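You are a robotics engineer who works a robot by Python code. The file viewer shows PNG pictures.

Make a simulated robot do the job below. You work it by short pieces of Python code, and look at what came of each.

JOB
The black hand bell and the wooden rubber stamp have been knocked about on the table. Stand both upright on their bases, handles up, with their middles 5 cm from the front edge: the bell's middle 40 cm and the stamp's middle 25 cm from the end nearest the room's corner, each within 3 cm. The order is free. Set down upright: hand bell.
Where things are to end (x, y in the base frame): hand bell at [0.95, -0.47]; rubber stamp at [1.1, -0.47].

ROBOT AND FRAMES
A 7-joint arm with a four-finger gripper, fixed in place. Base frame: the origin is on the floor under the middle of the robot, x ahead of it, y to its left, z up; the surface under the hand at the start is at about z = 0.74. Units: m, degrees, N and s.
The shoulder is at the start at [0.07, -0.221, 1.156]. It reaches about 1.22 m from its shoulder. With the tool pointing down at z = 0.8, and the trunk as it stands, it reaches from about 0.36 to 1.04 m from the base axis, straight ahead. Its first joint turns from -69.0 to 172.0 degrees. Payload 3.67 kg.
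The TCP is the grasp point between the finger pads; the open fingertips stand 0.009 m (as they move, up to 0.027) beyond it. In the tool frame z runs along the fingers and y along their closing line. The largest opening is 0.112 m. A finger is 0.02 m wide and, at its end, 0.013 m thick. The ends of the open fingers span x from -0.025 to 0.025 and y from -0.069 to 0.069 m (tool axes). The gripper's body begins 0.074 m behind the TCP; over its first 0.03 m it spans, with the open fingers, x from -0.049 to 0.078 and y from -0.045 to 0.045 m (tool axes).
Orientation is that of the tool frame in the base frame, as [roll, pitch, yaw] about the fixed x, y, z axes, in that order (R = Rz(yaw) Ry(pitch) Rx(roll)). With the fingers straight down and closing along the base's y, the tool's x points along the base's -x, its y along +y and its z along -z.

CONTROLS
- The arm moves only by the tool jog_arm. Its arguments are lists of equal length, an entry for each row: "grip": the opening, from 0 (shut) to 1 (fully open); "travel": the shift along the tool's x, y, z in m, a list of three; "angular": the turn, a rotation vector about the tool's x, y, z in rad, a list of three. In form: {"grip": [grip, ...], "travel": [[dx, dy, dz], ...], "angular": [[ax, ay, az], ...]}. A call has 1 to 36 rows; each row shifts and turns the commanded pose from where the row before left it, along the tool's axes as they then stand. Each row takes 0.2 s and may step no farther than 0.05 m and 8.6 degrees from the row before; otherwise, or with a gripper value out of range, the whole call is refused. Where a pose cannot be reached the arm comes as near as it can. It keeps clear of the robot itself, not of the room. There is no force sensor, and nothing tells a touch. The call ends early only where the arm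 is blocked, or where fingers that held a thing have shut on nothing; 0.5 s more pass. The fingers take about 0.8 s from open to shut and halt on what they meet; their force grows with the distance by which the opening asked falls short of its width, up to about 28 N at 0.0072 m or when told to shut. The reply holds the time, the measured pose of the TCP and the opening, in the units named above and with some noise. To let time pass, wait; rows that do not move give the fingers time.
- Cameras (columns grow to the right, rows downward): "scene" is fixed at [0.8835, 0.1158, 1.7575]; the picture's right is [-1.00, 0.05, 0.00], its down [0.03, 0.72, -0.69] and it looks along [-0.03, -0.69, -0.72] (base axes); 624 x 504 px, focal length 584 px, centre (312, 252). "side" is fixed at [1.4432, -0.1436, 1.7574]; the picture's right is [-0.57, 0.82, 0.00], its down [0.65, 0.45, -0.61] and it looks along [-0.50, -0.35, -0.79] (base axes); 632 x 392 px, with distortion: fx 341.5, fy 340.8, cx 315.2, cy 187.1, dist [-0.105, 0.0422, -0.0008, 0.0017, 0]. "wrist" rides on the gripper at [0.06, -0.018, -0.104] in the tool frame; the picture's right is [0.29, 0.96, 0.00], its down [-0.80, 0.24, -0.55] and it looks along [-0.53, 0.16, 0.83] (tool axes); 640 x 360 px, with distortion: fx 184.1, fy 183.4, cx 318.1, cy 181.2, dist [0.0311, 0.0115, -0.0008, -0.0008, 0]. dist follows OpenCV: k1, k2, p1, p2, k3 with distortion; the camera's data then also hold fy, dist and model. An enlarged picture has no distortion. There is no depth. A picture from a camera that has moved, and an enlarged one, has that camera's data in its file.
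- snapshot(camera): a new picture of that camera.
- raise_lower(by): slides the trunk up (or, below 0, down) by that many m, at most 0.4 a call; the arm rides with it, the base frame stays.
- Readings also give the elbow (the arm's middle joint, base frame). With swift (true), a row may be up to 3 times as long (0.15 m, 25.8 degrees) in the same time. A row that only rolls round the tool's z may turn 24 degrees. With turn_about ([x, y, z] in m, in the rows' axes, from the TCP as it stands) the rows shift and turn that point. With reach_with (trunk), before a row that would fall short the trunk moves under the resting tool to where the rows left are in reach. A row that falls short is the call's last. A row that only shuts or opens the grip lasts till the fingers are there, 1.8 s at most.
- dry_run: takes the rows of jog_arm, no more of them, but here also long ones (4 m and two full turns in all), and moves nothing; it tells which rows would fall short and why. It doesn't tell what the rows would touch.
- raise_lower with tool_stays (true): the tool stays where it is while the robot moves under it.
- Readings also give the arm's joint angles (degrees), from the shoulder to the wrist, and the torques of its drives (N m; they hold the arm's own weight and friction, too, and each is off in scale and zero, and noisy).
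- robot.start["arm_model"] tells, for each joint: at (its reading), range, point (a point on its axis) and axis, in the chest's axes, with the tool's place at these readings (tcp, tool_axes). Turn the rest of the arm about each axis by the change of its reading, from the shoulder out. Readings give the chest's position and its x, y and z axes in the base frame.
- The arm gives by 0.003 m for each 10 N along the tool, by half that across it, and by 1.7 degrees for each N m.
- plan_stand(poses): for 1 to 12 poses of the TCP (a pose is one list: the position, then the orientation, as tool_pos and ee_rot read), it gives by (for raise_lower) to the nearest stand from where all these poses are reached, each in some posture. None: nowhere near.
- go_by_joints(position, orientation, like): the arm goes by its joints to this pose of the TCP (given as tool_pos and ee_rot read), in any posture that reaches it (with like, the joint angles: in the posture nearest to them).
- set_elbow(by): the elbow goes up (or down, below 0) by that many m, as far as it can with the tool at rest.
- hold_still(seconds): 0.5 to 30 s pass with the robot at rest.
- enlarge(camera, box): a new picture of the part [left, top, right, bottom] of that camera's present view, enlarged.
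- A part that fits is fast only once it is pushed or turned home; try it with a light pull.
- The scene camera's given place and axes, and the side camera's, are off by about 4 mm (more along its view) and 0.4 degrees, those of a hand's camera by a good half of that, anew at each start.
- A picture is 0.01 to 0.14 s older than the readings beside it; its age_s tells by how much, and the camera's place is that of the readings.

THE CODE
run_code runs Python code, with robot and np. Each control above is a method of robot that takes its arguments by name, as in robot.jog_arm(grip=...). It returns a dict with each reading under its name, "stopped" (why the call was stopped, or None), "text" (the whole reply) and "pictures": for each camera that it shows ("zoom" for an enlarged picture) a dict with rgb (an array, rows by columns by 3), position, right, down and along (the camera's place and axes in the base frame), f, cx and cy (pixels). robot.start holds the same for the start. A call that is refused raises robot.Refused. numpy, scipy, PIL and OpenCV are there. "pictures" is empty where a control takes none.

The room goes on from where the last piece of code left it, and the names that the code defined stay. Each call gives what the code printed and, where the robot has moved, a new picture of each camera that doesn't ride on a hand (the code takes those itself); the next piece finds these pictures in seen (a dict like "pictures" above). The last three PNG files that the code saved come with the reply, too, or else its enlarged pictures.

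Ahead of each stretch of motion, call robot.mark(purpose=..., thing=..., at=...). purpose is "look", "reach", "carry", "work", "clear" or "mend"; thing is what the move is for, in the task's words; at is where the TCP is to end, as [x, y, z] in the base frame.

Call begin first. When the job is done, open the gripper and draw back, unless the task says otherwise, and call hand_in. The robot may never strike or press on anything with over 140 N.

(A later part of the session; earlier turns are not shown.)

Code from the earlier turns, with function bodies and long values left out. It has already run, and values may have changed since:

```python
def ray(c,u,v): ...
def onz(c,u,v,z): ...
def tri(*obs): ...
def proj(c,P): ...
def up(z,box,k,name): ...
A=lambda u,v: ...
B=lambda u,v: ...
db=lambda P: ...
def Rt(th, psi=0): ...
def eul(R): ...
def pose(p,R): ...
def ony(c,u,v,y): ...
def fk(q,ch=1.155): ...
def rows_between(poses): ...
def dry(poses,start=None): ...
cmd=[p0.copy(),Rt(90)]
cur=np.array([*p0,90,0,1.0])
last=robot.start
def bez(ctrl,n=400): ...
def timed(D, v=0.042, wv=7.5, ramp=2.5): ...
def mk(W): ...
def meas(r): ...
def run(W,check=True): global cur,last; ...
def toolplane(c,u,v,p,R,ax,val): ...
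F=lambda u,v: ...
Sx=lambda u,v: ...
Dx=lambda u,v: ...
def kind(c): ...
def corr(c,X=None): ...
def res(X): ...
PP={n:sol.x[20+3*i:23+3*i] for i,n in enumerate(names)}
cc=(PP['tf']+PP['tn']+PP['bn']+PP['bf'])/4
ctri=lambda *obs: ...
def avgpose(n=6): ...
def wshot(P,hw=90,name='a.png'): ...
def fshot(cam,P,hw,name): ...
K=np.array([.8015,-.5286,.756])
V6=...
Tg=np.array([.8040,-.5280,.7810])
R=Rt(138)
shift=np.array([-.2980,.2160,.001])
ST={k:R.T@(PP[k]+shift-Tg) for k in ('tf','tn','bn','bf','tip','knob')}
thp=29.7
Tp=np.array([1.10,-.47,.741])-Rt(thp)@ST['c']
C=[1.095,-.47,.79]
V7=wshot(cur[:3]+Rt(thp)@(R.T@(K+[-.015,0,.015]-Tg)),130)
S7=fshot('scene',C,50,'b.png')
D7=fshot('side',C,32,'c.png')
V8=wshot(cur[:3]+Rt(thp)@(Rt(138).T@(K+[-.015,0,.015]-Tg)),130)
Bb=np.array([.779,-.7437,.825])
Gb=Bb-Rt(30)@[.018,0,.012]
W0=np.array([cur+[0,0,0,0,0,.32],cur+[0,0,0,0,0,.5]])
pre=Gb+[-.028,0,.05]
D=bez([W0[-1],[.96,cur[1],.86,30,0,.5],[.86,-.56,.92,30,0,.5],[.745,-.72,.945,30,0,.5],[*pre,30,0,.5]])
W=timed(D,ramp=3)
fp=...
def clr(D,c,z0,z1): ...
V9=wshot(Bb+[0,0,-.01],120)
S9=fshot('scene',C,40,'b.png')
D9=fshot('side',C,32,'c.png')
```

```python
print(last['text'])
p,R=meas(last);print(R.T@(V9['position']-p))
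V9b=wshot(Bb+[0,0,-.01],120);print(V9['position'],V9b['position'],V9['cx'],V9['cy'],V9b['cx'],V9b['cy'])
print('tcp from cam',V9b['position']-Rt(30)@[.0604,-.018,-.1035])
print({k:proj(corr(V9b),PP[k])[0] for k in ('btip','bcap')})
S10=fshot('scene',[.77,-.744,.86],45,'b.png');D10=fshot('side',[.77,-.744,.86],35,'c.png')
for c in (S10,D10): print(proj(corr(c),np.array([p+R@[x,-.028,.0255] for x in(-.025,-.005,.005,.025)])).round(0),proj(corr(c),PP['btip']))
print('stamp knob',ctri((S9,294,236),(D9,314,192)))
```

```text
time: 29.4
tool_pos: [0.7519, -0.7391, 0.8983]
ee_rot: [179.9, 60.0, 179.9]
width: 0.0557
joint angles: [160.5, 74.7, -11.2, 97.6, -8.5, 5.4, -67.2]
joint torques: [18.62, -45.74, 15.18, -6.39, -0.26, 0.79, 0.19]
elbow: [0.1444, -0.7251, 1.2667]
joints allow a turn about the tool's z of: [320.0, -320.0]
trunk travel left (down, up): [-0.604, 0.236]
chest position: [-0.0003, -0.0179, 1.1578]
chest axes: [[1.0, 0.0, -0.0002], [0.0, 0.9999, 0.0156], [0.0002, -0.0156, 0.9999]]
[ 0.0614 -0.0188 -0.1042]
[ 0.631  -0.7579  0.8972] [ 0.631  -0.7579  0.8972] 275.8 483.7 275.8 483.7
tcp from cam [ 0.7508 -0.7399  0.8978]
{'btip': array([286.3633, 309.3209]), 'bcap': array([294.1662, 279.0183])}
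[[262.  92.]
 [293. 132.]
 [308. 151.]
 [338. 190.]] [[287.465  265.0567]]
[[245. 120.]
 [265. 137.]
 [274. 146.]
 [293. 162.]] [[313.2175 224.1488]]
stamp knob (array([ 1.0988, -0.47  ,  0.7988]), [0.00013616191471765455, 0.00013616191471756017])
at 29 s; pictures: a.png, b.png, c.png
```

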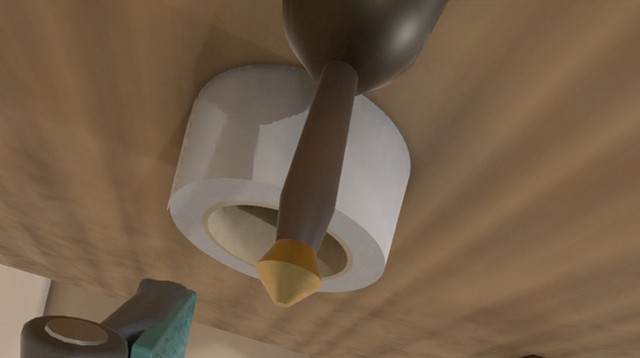

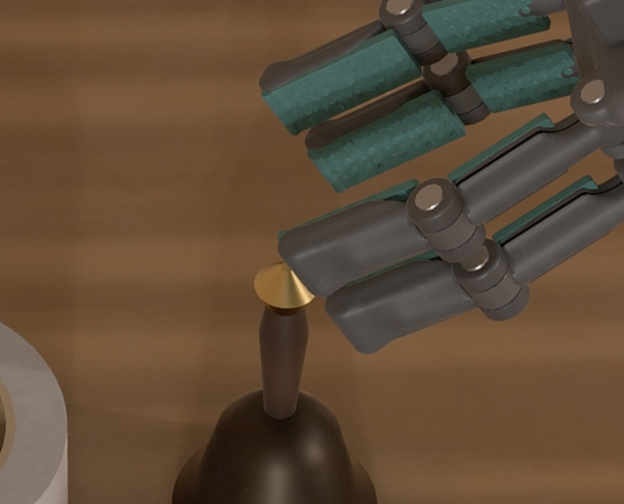

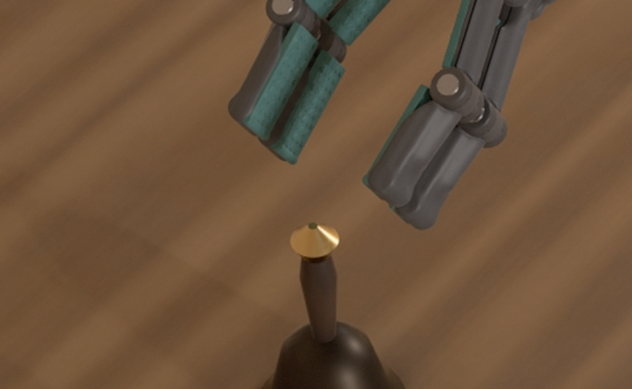

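```python
cur[:3]=[.7513,-.7395,.898];cmd[0]=cur[:3].copy()
Gb=np.array([.7775,-.7442,.846])
W=timed(bez([cur,[*(Gb+[-.014,0,.015]),30,0,.42],[*Gb,30,0,.36]]),v=.022,ramp=2)
W=np.vstack([W,[[*Gb,30,0,.26],[*Gb,30,0,0]]])
r=run(W)
V11=wshot(Bb+[0,0,-.02],160);S11=fshot('scene',[.77,-.744,.81],45,'b.png');D11=fshot('side',[.77,-.744,.81],35,'c.png')
for c in (V11,S11,D11): print({k:proj(corr(c),PP[k])[0].round(0) for k in ('btip','bcap','bbase')})
print('tcp from cam',V11['position']-Rt(30)@[.0604,-.018,-.1035])
```

```text
7 rows; stopped None pos [ 0.7795 -0.7434  0.843 ] err mm [ 2.   0.8 -3. ] rot err [-0.3969 -0.3017 -0.1939] w 0.0155 
 q [134.6, 78.8, 14.2, 91.3, -12.1, 5.1, -67.9] tq [19.35, -33.08, 12.99, -3.51, -0.13, 0.34, 0.38] chest [-0.0001, -0.0131, 1.1582] elbow [0.1739, -0.7318, 1.2072]
{'btip': array([282., 331.]), 'bcap': array([290., 304.]), 'bbase': array([378., -33.])}
{'btip': array([294., 161.]), 'bcap': array([293., 181.]), 'bbase': array([282., 400.])}
{'btip': array([304., 139.]), 'bcap': array([305., 154.]), 'bbase': array([322., 318.])}
tcp from cam [ 0.7783 -0.7448  0.8441]
at 32 s; pictures: scene, side, a.png, b.png, c.png
```

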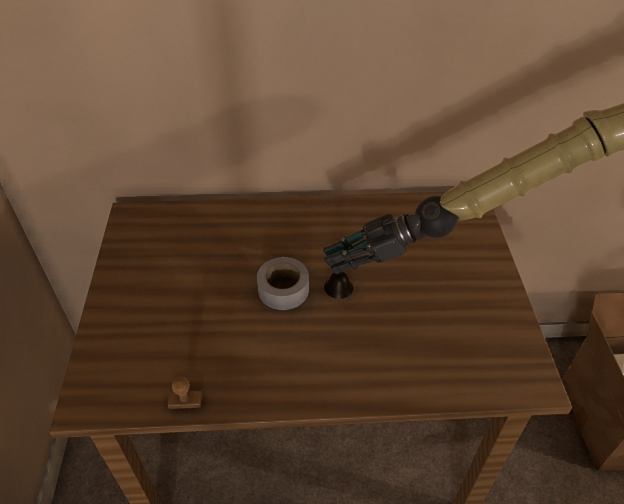

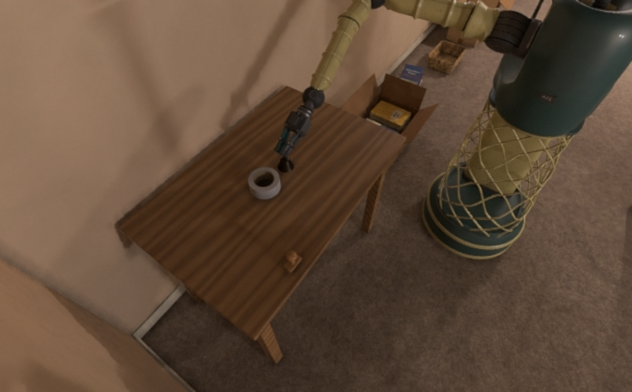

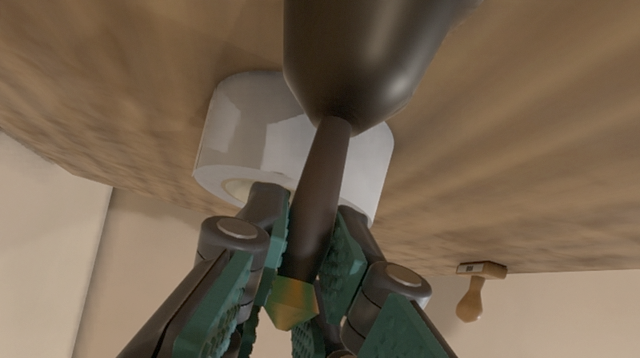

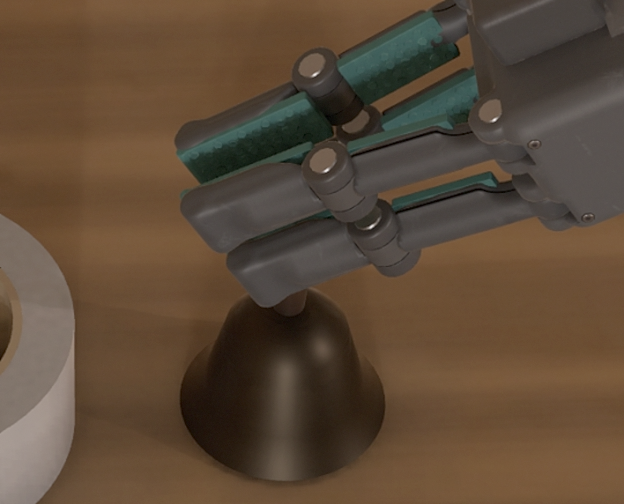

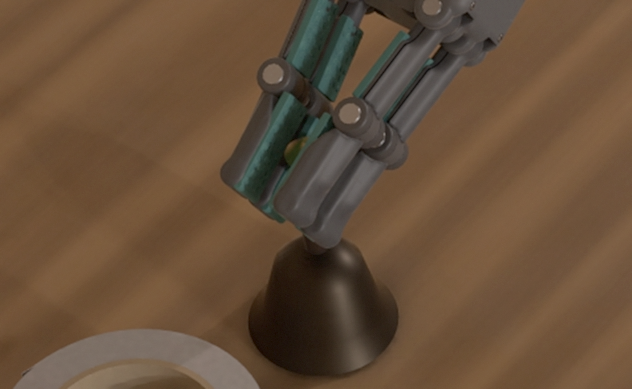

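```python
Tb=np.array([.9495,-.4705,.844])
cur[:3]=[.7785,-.7443,.8445];cmd[0]=cur[:3].copy()
D=bez([cur,[.778,-.74,.91,30,0,0],[.83,-.58,.90,30,0,0],[.945,-.478,.91,30,0,0],[*(Tb+[0,0,.013]),30,0,0]])
print('to tape',np.linalg.norm(D[:,:2]-[.9045,-.7436],axis=1).min()-.091)
W=timed(D,v=.033,ramp=3)
robot.mark(purpose='carry',thing='hand bell',at=list(map(float,Tb)))
r=run(W)
Cb=np.array([.94,-.47,.81])
V12=wshot(cur[:3]+(Bb+[0,0,-.02]-[.7783,-.7448,.8441]),160);S12=fshot('scene',Cb,55,'b.png');D12=fshot('side',Cb,35,'c.png')
print('tcp from cam',V12['position']-Rt(30)@[.0604,-.018,-.1035],V11['cx'],V11['cy'],V12['cx'],V12['cy'])
dd=V12['position']-V11['position'];print(dd)
for c in (V12,S12,D12): print({k:proj(corr(c),PP[k]+dd)[0].round(0) for k in ('btip','bcap','bbase')})
```

```text
to tape 0.026704477352037723
14 rows; stopped None pos [ 0.9476 -0.4753  0.8538] err mm [-1.9 -4.8 -3.2] rot err [ 0.1497 -0.1001  0.1599] w 0.0155 
 q [114.6, 48.8, 27.8, 90.9, -1.5, 23.3, -53.0] tq [39.98, -12.8, 12.95, -8.94, -0.74, 1.27, 0.25] chest [0.001, -0.0016, 1.1555] elbow [0.4074, -0.6024, 1.2736]
tcp from cam [ 0.9471 -0.4758  0.8526] 288.0 315.7 280.7 297.7
[0.1688 0.269  0.0085]
{'btip': array([273., 313.]), 'bcap': array([280., 286.]), 'bbase': array([365., -52.])}
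{'btip': array([282., 155.]), 'bcap': array([283., 170.]), 'bbase': array([303., 340.])}
{'btip': array([298., 126.]), 'bcap': array([298., 141.]), 'bbase': array([296., 294.])}
at 36 s; pictures: scene, side, a.png, b.png, c.png
```

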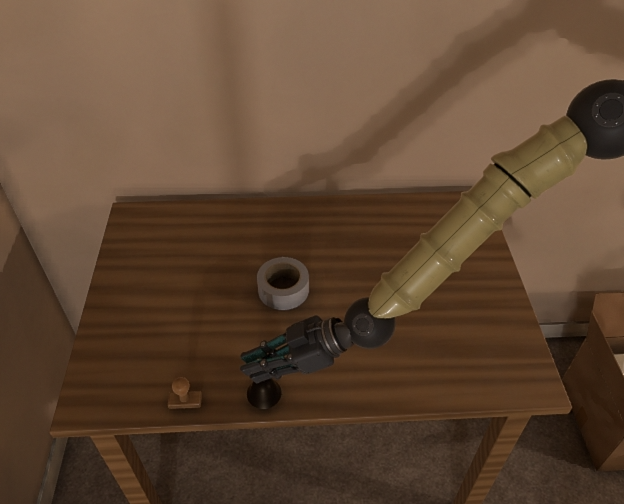

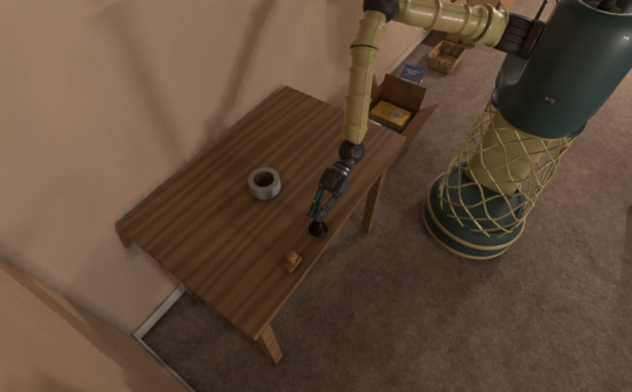

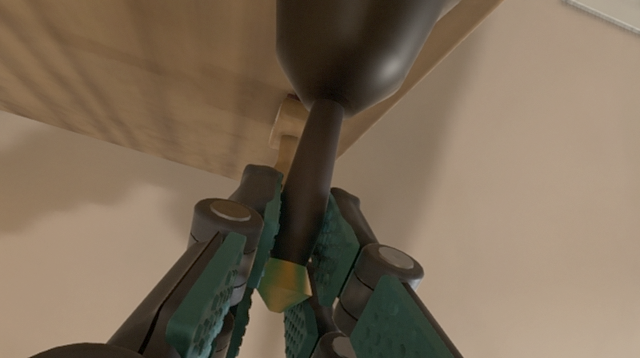

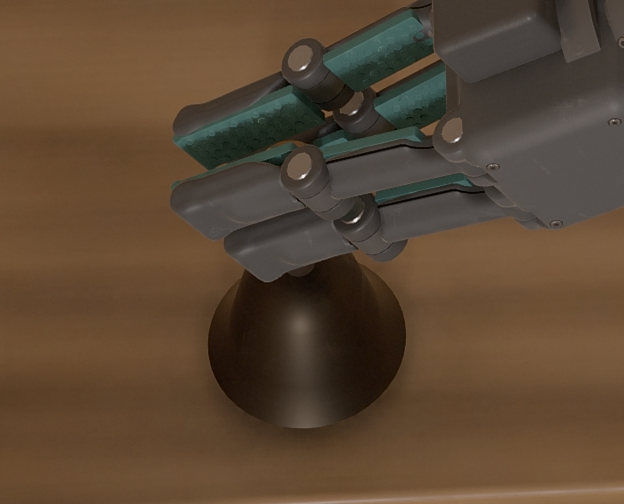

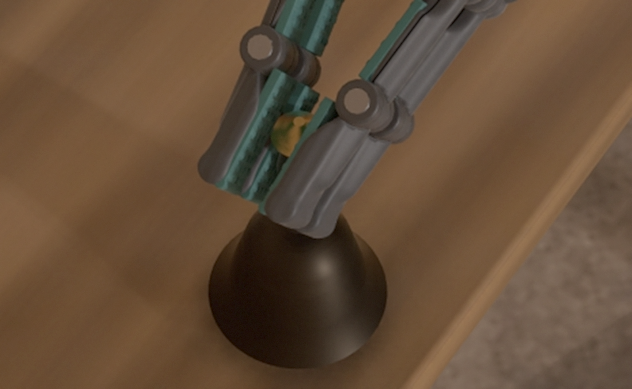

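```python
print('base',ctri((S12,307,340),(D12,297.5,292)))
W=np.array([cur+[.002*g,.003*g,-.0095*f,0,0,0] for f,g in ((.45,.7),(.85,1),(1,1))])
r=run(W)
V13=wshot(cur[:3]+(Bb+[0,0,-.05]-[.7783,-.7448,.8441]),200);S13=fshot('scene',Cb,55,'b.png');D13=fshot('side',Cb,35,'c.png')
print(V13['position']-V11['position'])
```

```text
base (array([ 0.9465, -0.4751,  0.7491]), [0.00010323840549314788, 0.0001032384054931192])
3 rows; stopped None pos [ 0.9482 -0.4721  0.8465] err mm [-3.3 -4.6 -1. ] rot err [ 0.2481 -0.3006  0.1337] w 0.0155 
 q [113.3, 48.6, 28.6, 90.5, -2.2, 23.8, -52.5] tq [40.02, -13.46, 12.76, -8.64, -0.69, 1.16, 0.28] chest [0.0009, -0.0017, 1.1555] elbow [0.4113, -0.5974, 1.2662]
[0.1697 0.2712 0.0013]
at 37 s; pictures: scene, side, a.png, b.png, c.png
```

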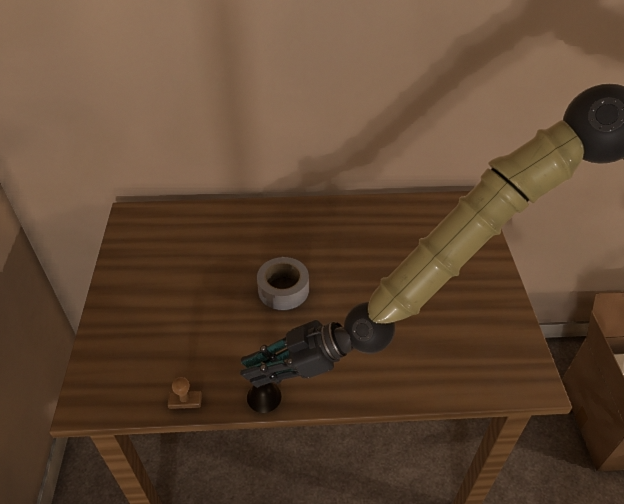

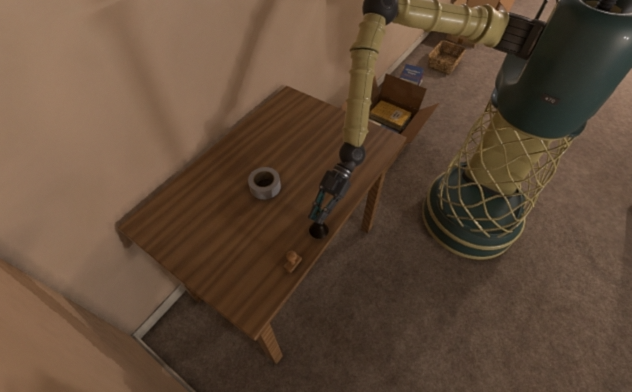

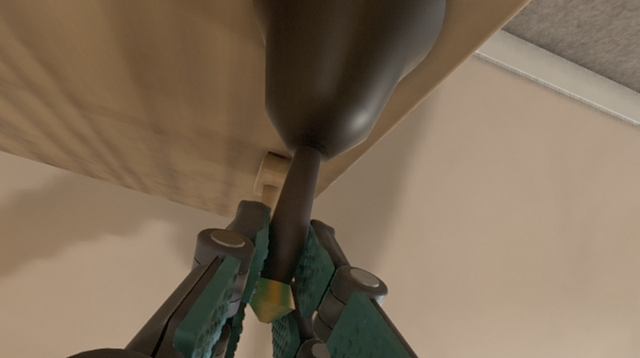

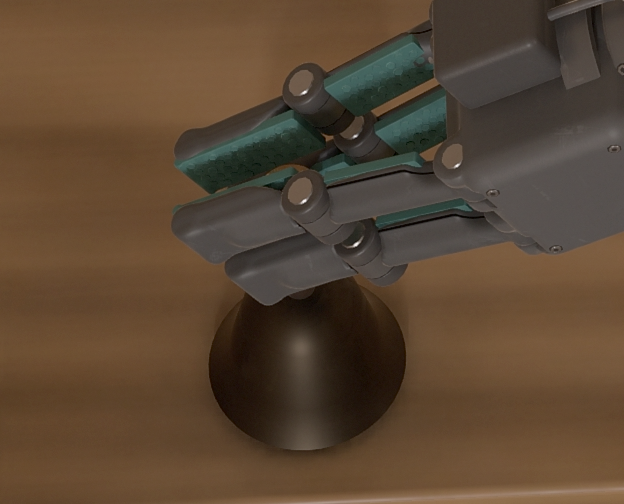

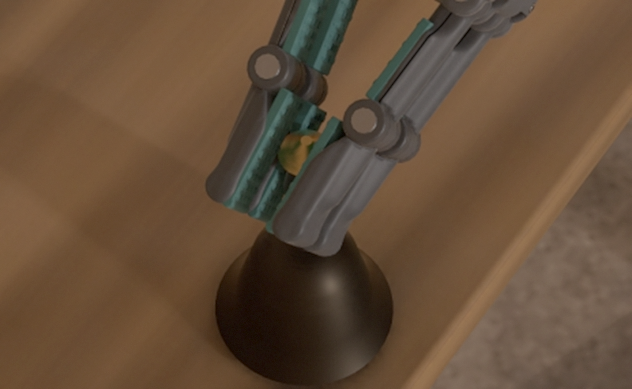

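```python
r=run(np.array([cur+[0,0,-.0015,0,0,0]]))
end=np.array([.82,-.47,.99])
robot.mark(purpose='clear',thing='hand bell',at=list(map(float,end)))
W0=np.array([cur+[0,0,0,0,0,.2],cur+[0,0,0,0,0,.48]])
W=np.vstack([W0,timed(bez([W0[-1],[.89,cur[1],.89,30,0,.9],[*end,30,0,1]]),ramp=2.5)])
r=run(W)
S14=fshot('scene',[.95,-.47,.79],45,'a.png');D14=fshot('side',[.95,-.47,.79],32,'b.png');S15=fshot('scene',[1.0,-.58,.76],130,'c.png')
print(proj(corr(S15),np.array([[.9045,-.7436,.7871],[1.0988,-.47,.7988]])))
```

```text
1 rows; stopped None pos [ 0.9478 -0.4717  0.8439] err mm [-3.7 -4.2 -2.1] rot err [ 0.0996 -0.1003 -0.1267] w 0.0155 
 q [113.2, 48.6, 28.6, 90.5, -2.2, 23.9, -52.4] tq [37.99, -12.55, 11.88, -8.46, -0.68, 0.88, 0.28] chest [0.0008, -0.0017, 1.1555] elbow [0.4119, -0.5982, 1.268]
10 rows; stopped None pos [ 0.8159 -0.4737  0.9907] err mm [-4.1 -3.7  0.7] rot err [0.1509 0.2999 0.1594] w 0.111 
 q [145.3, 53.8, 8.1, 113.3, 9.9, 26.2, -62.9] tq [27.02, -29.15, 12.63, -7.8, -0.73, 0.82, 0.35] chest [0.0006, -0.0016, 1.1559] elbow [0.2768, -0.6399, 1.3927]
[[422.0598  84.6161]
 [176.9665 347.7157]]
at 41 s; pictures: scene, side, a.png, b.png, c.png
```

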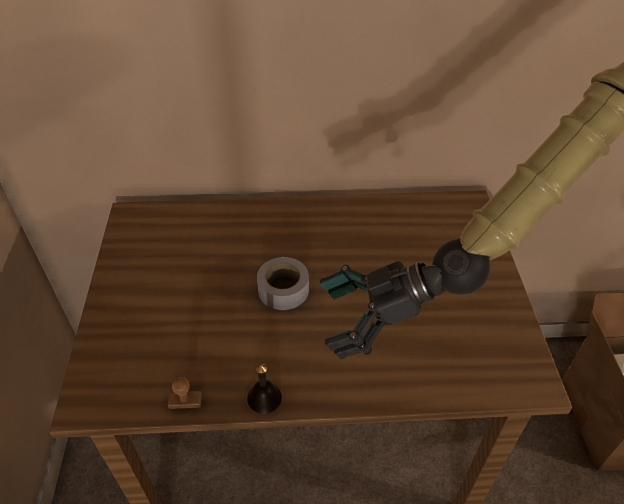

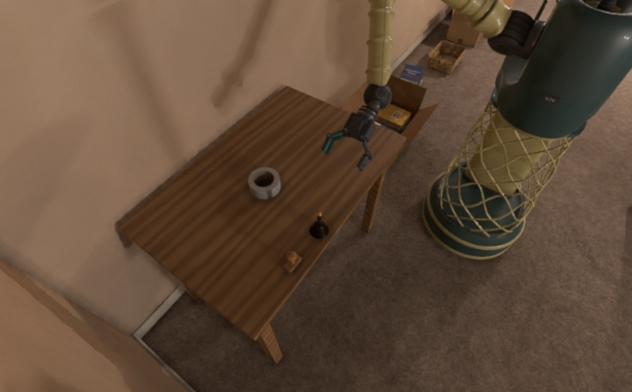

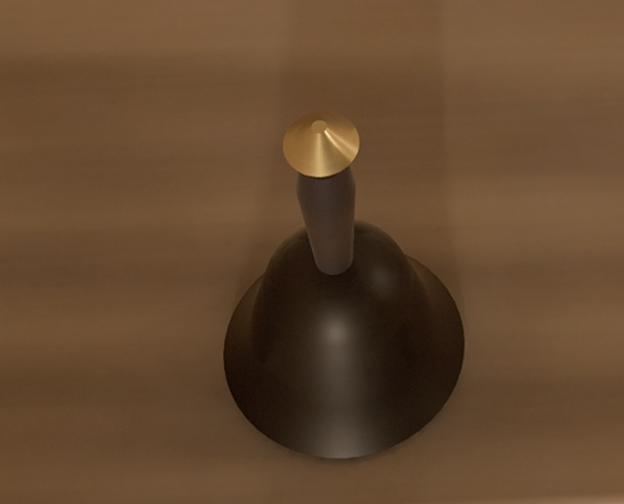

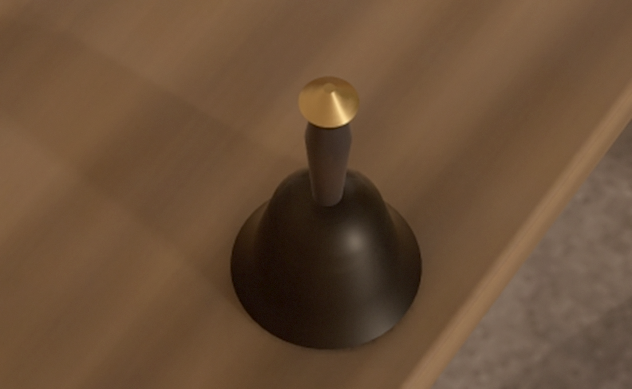

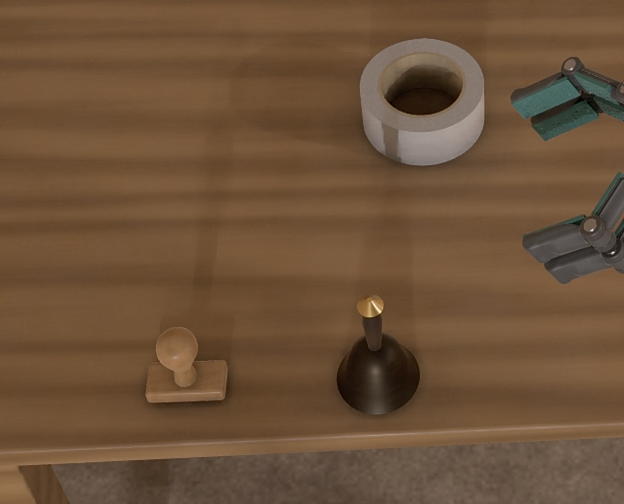

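```python
print('bell tip',ctri((S14,319,126),(D14,328.5,87)),'base',ctri((S14,344,351),(D14,326,267)))
print('edge',onz(corr(S15),380,432,.74),onz(corr(S15),186,440,.74))
```

```text
bell tip (array([ 0.9458, -0.4711,  0.8531]), [0.0001273226985079225, 0.00012732269850804058]) base (array([ 0.9462, -0.471 ,  0.7382]), [0.0001575368032691857, 0.000157536803269289])
edge [ 0.9443 -0.422   0.74  ] [ 1.0963 -0.4228  0.74  ]
at 41 s; pictures: none, as the robot has not moved
```

Request:
hand_in()

```text
Handed in.
```

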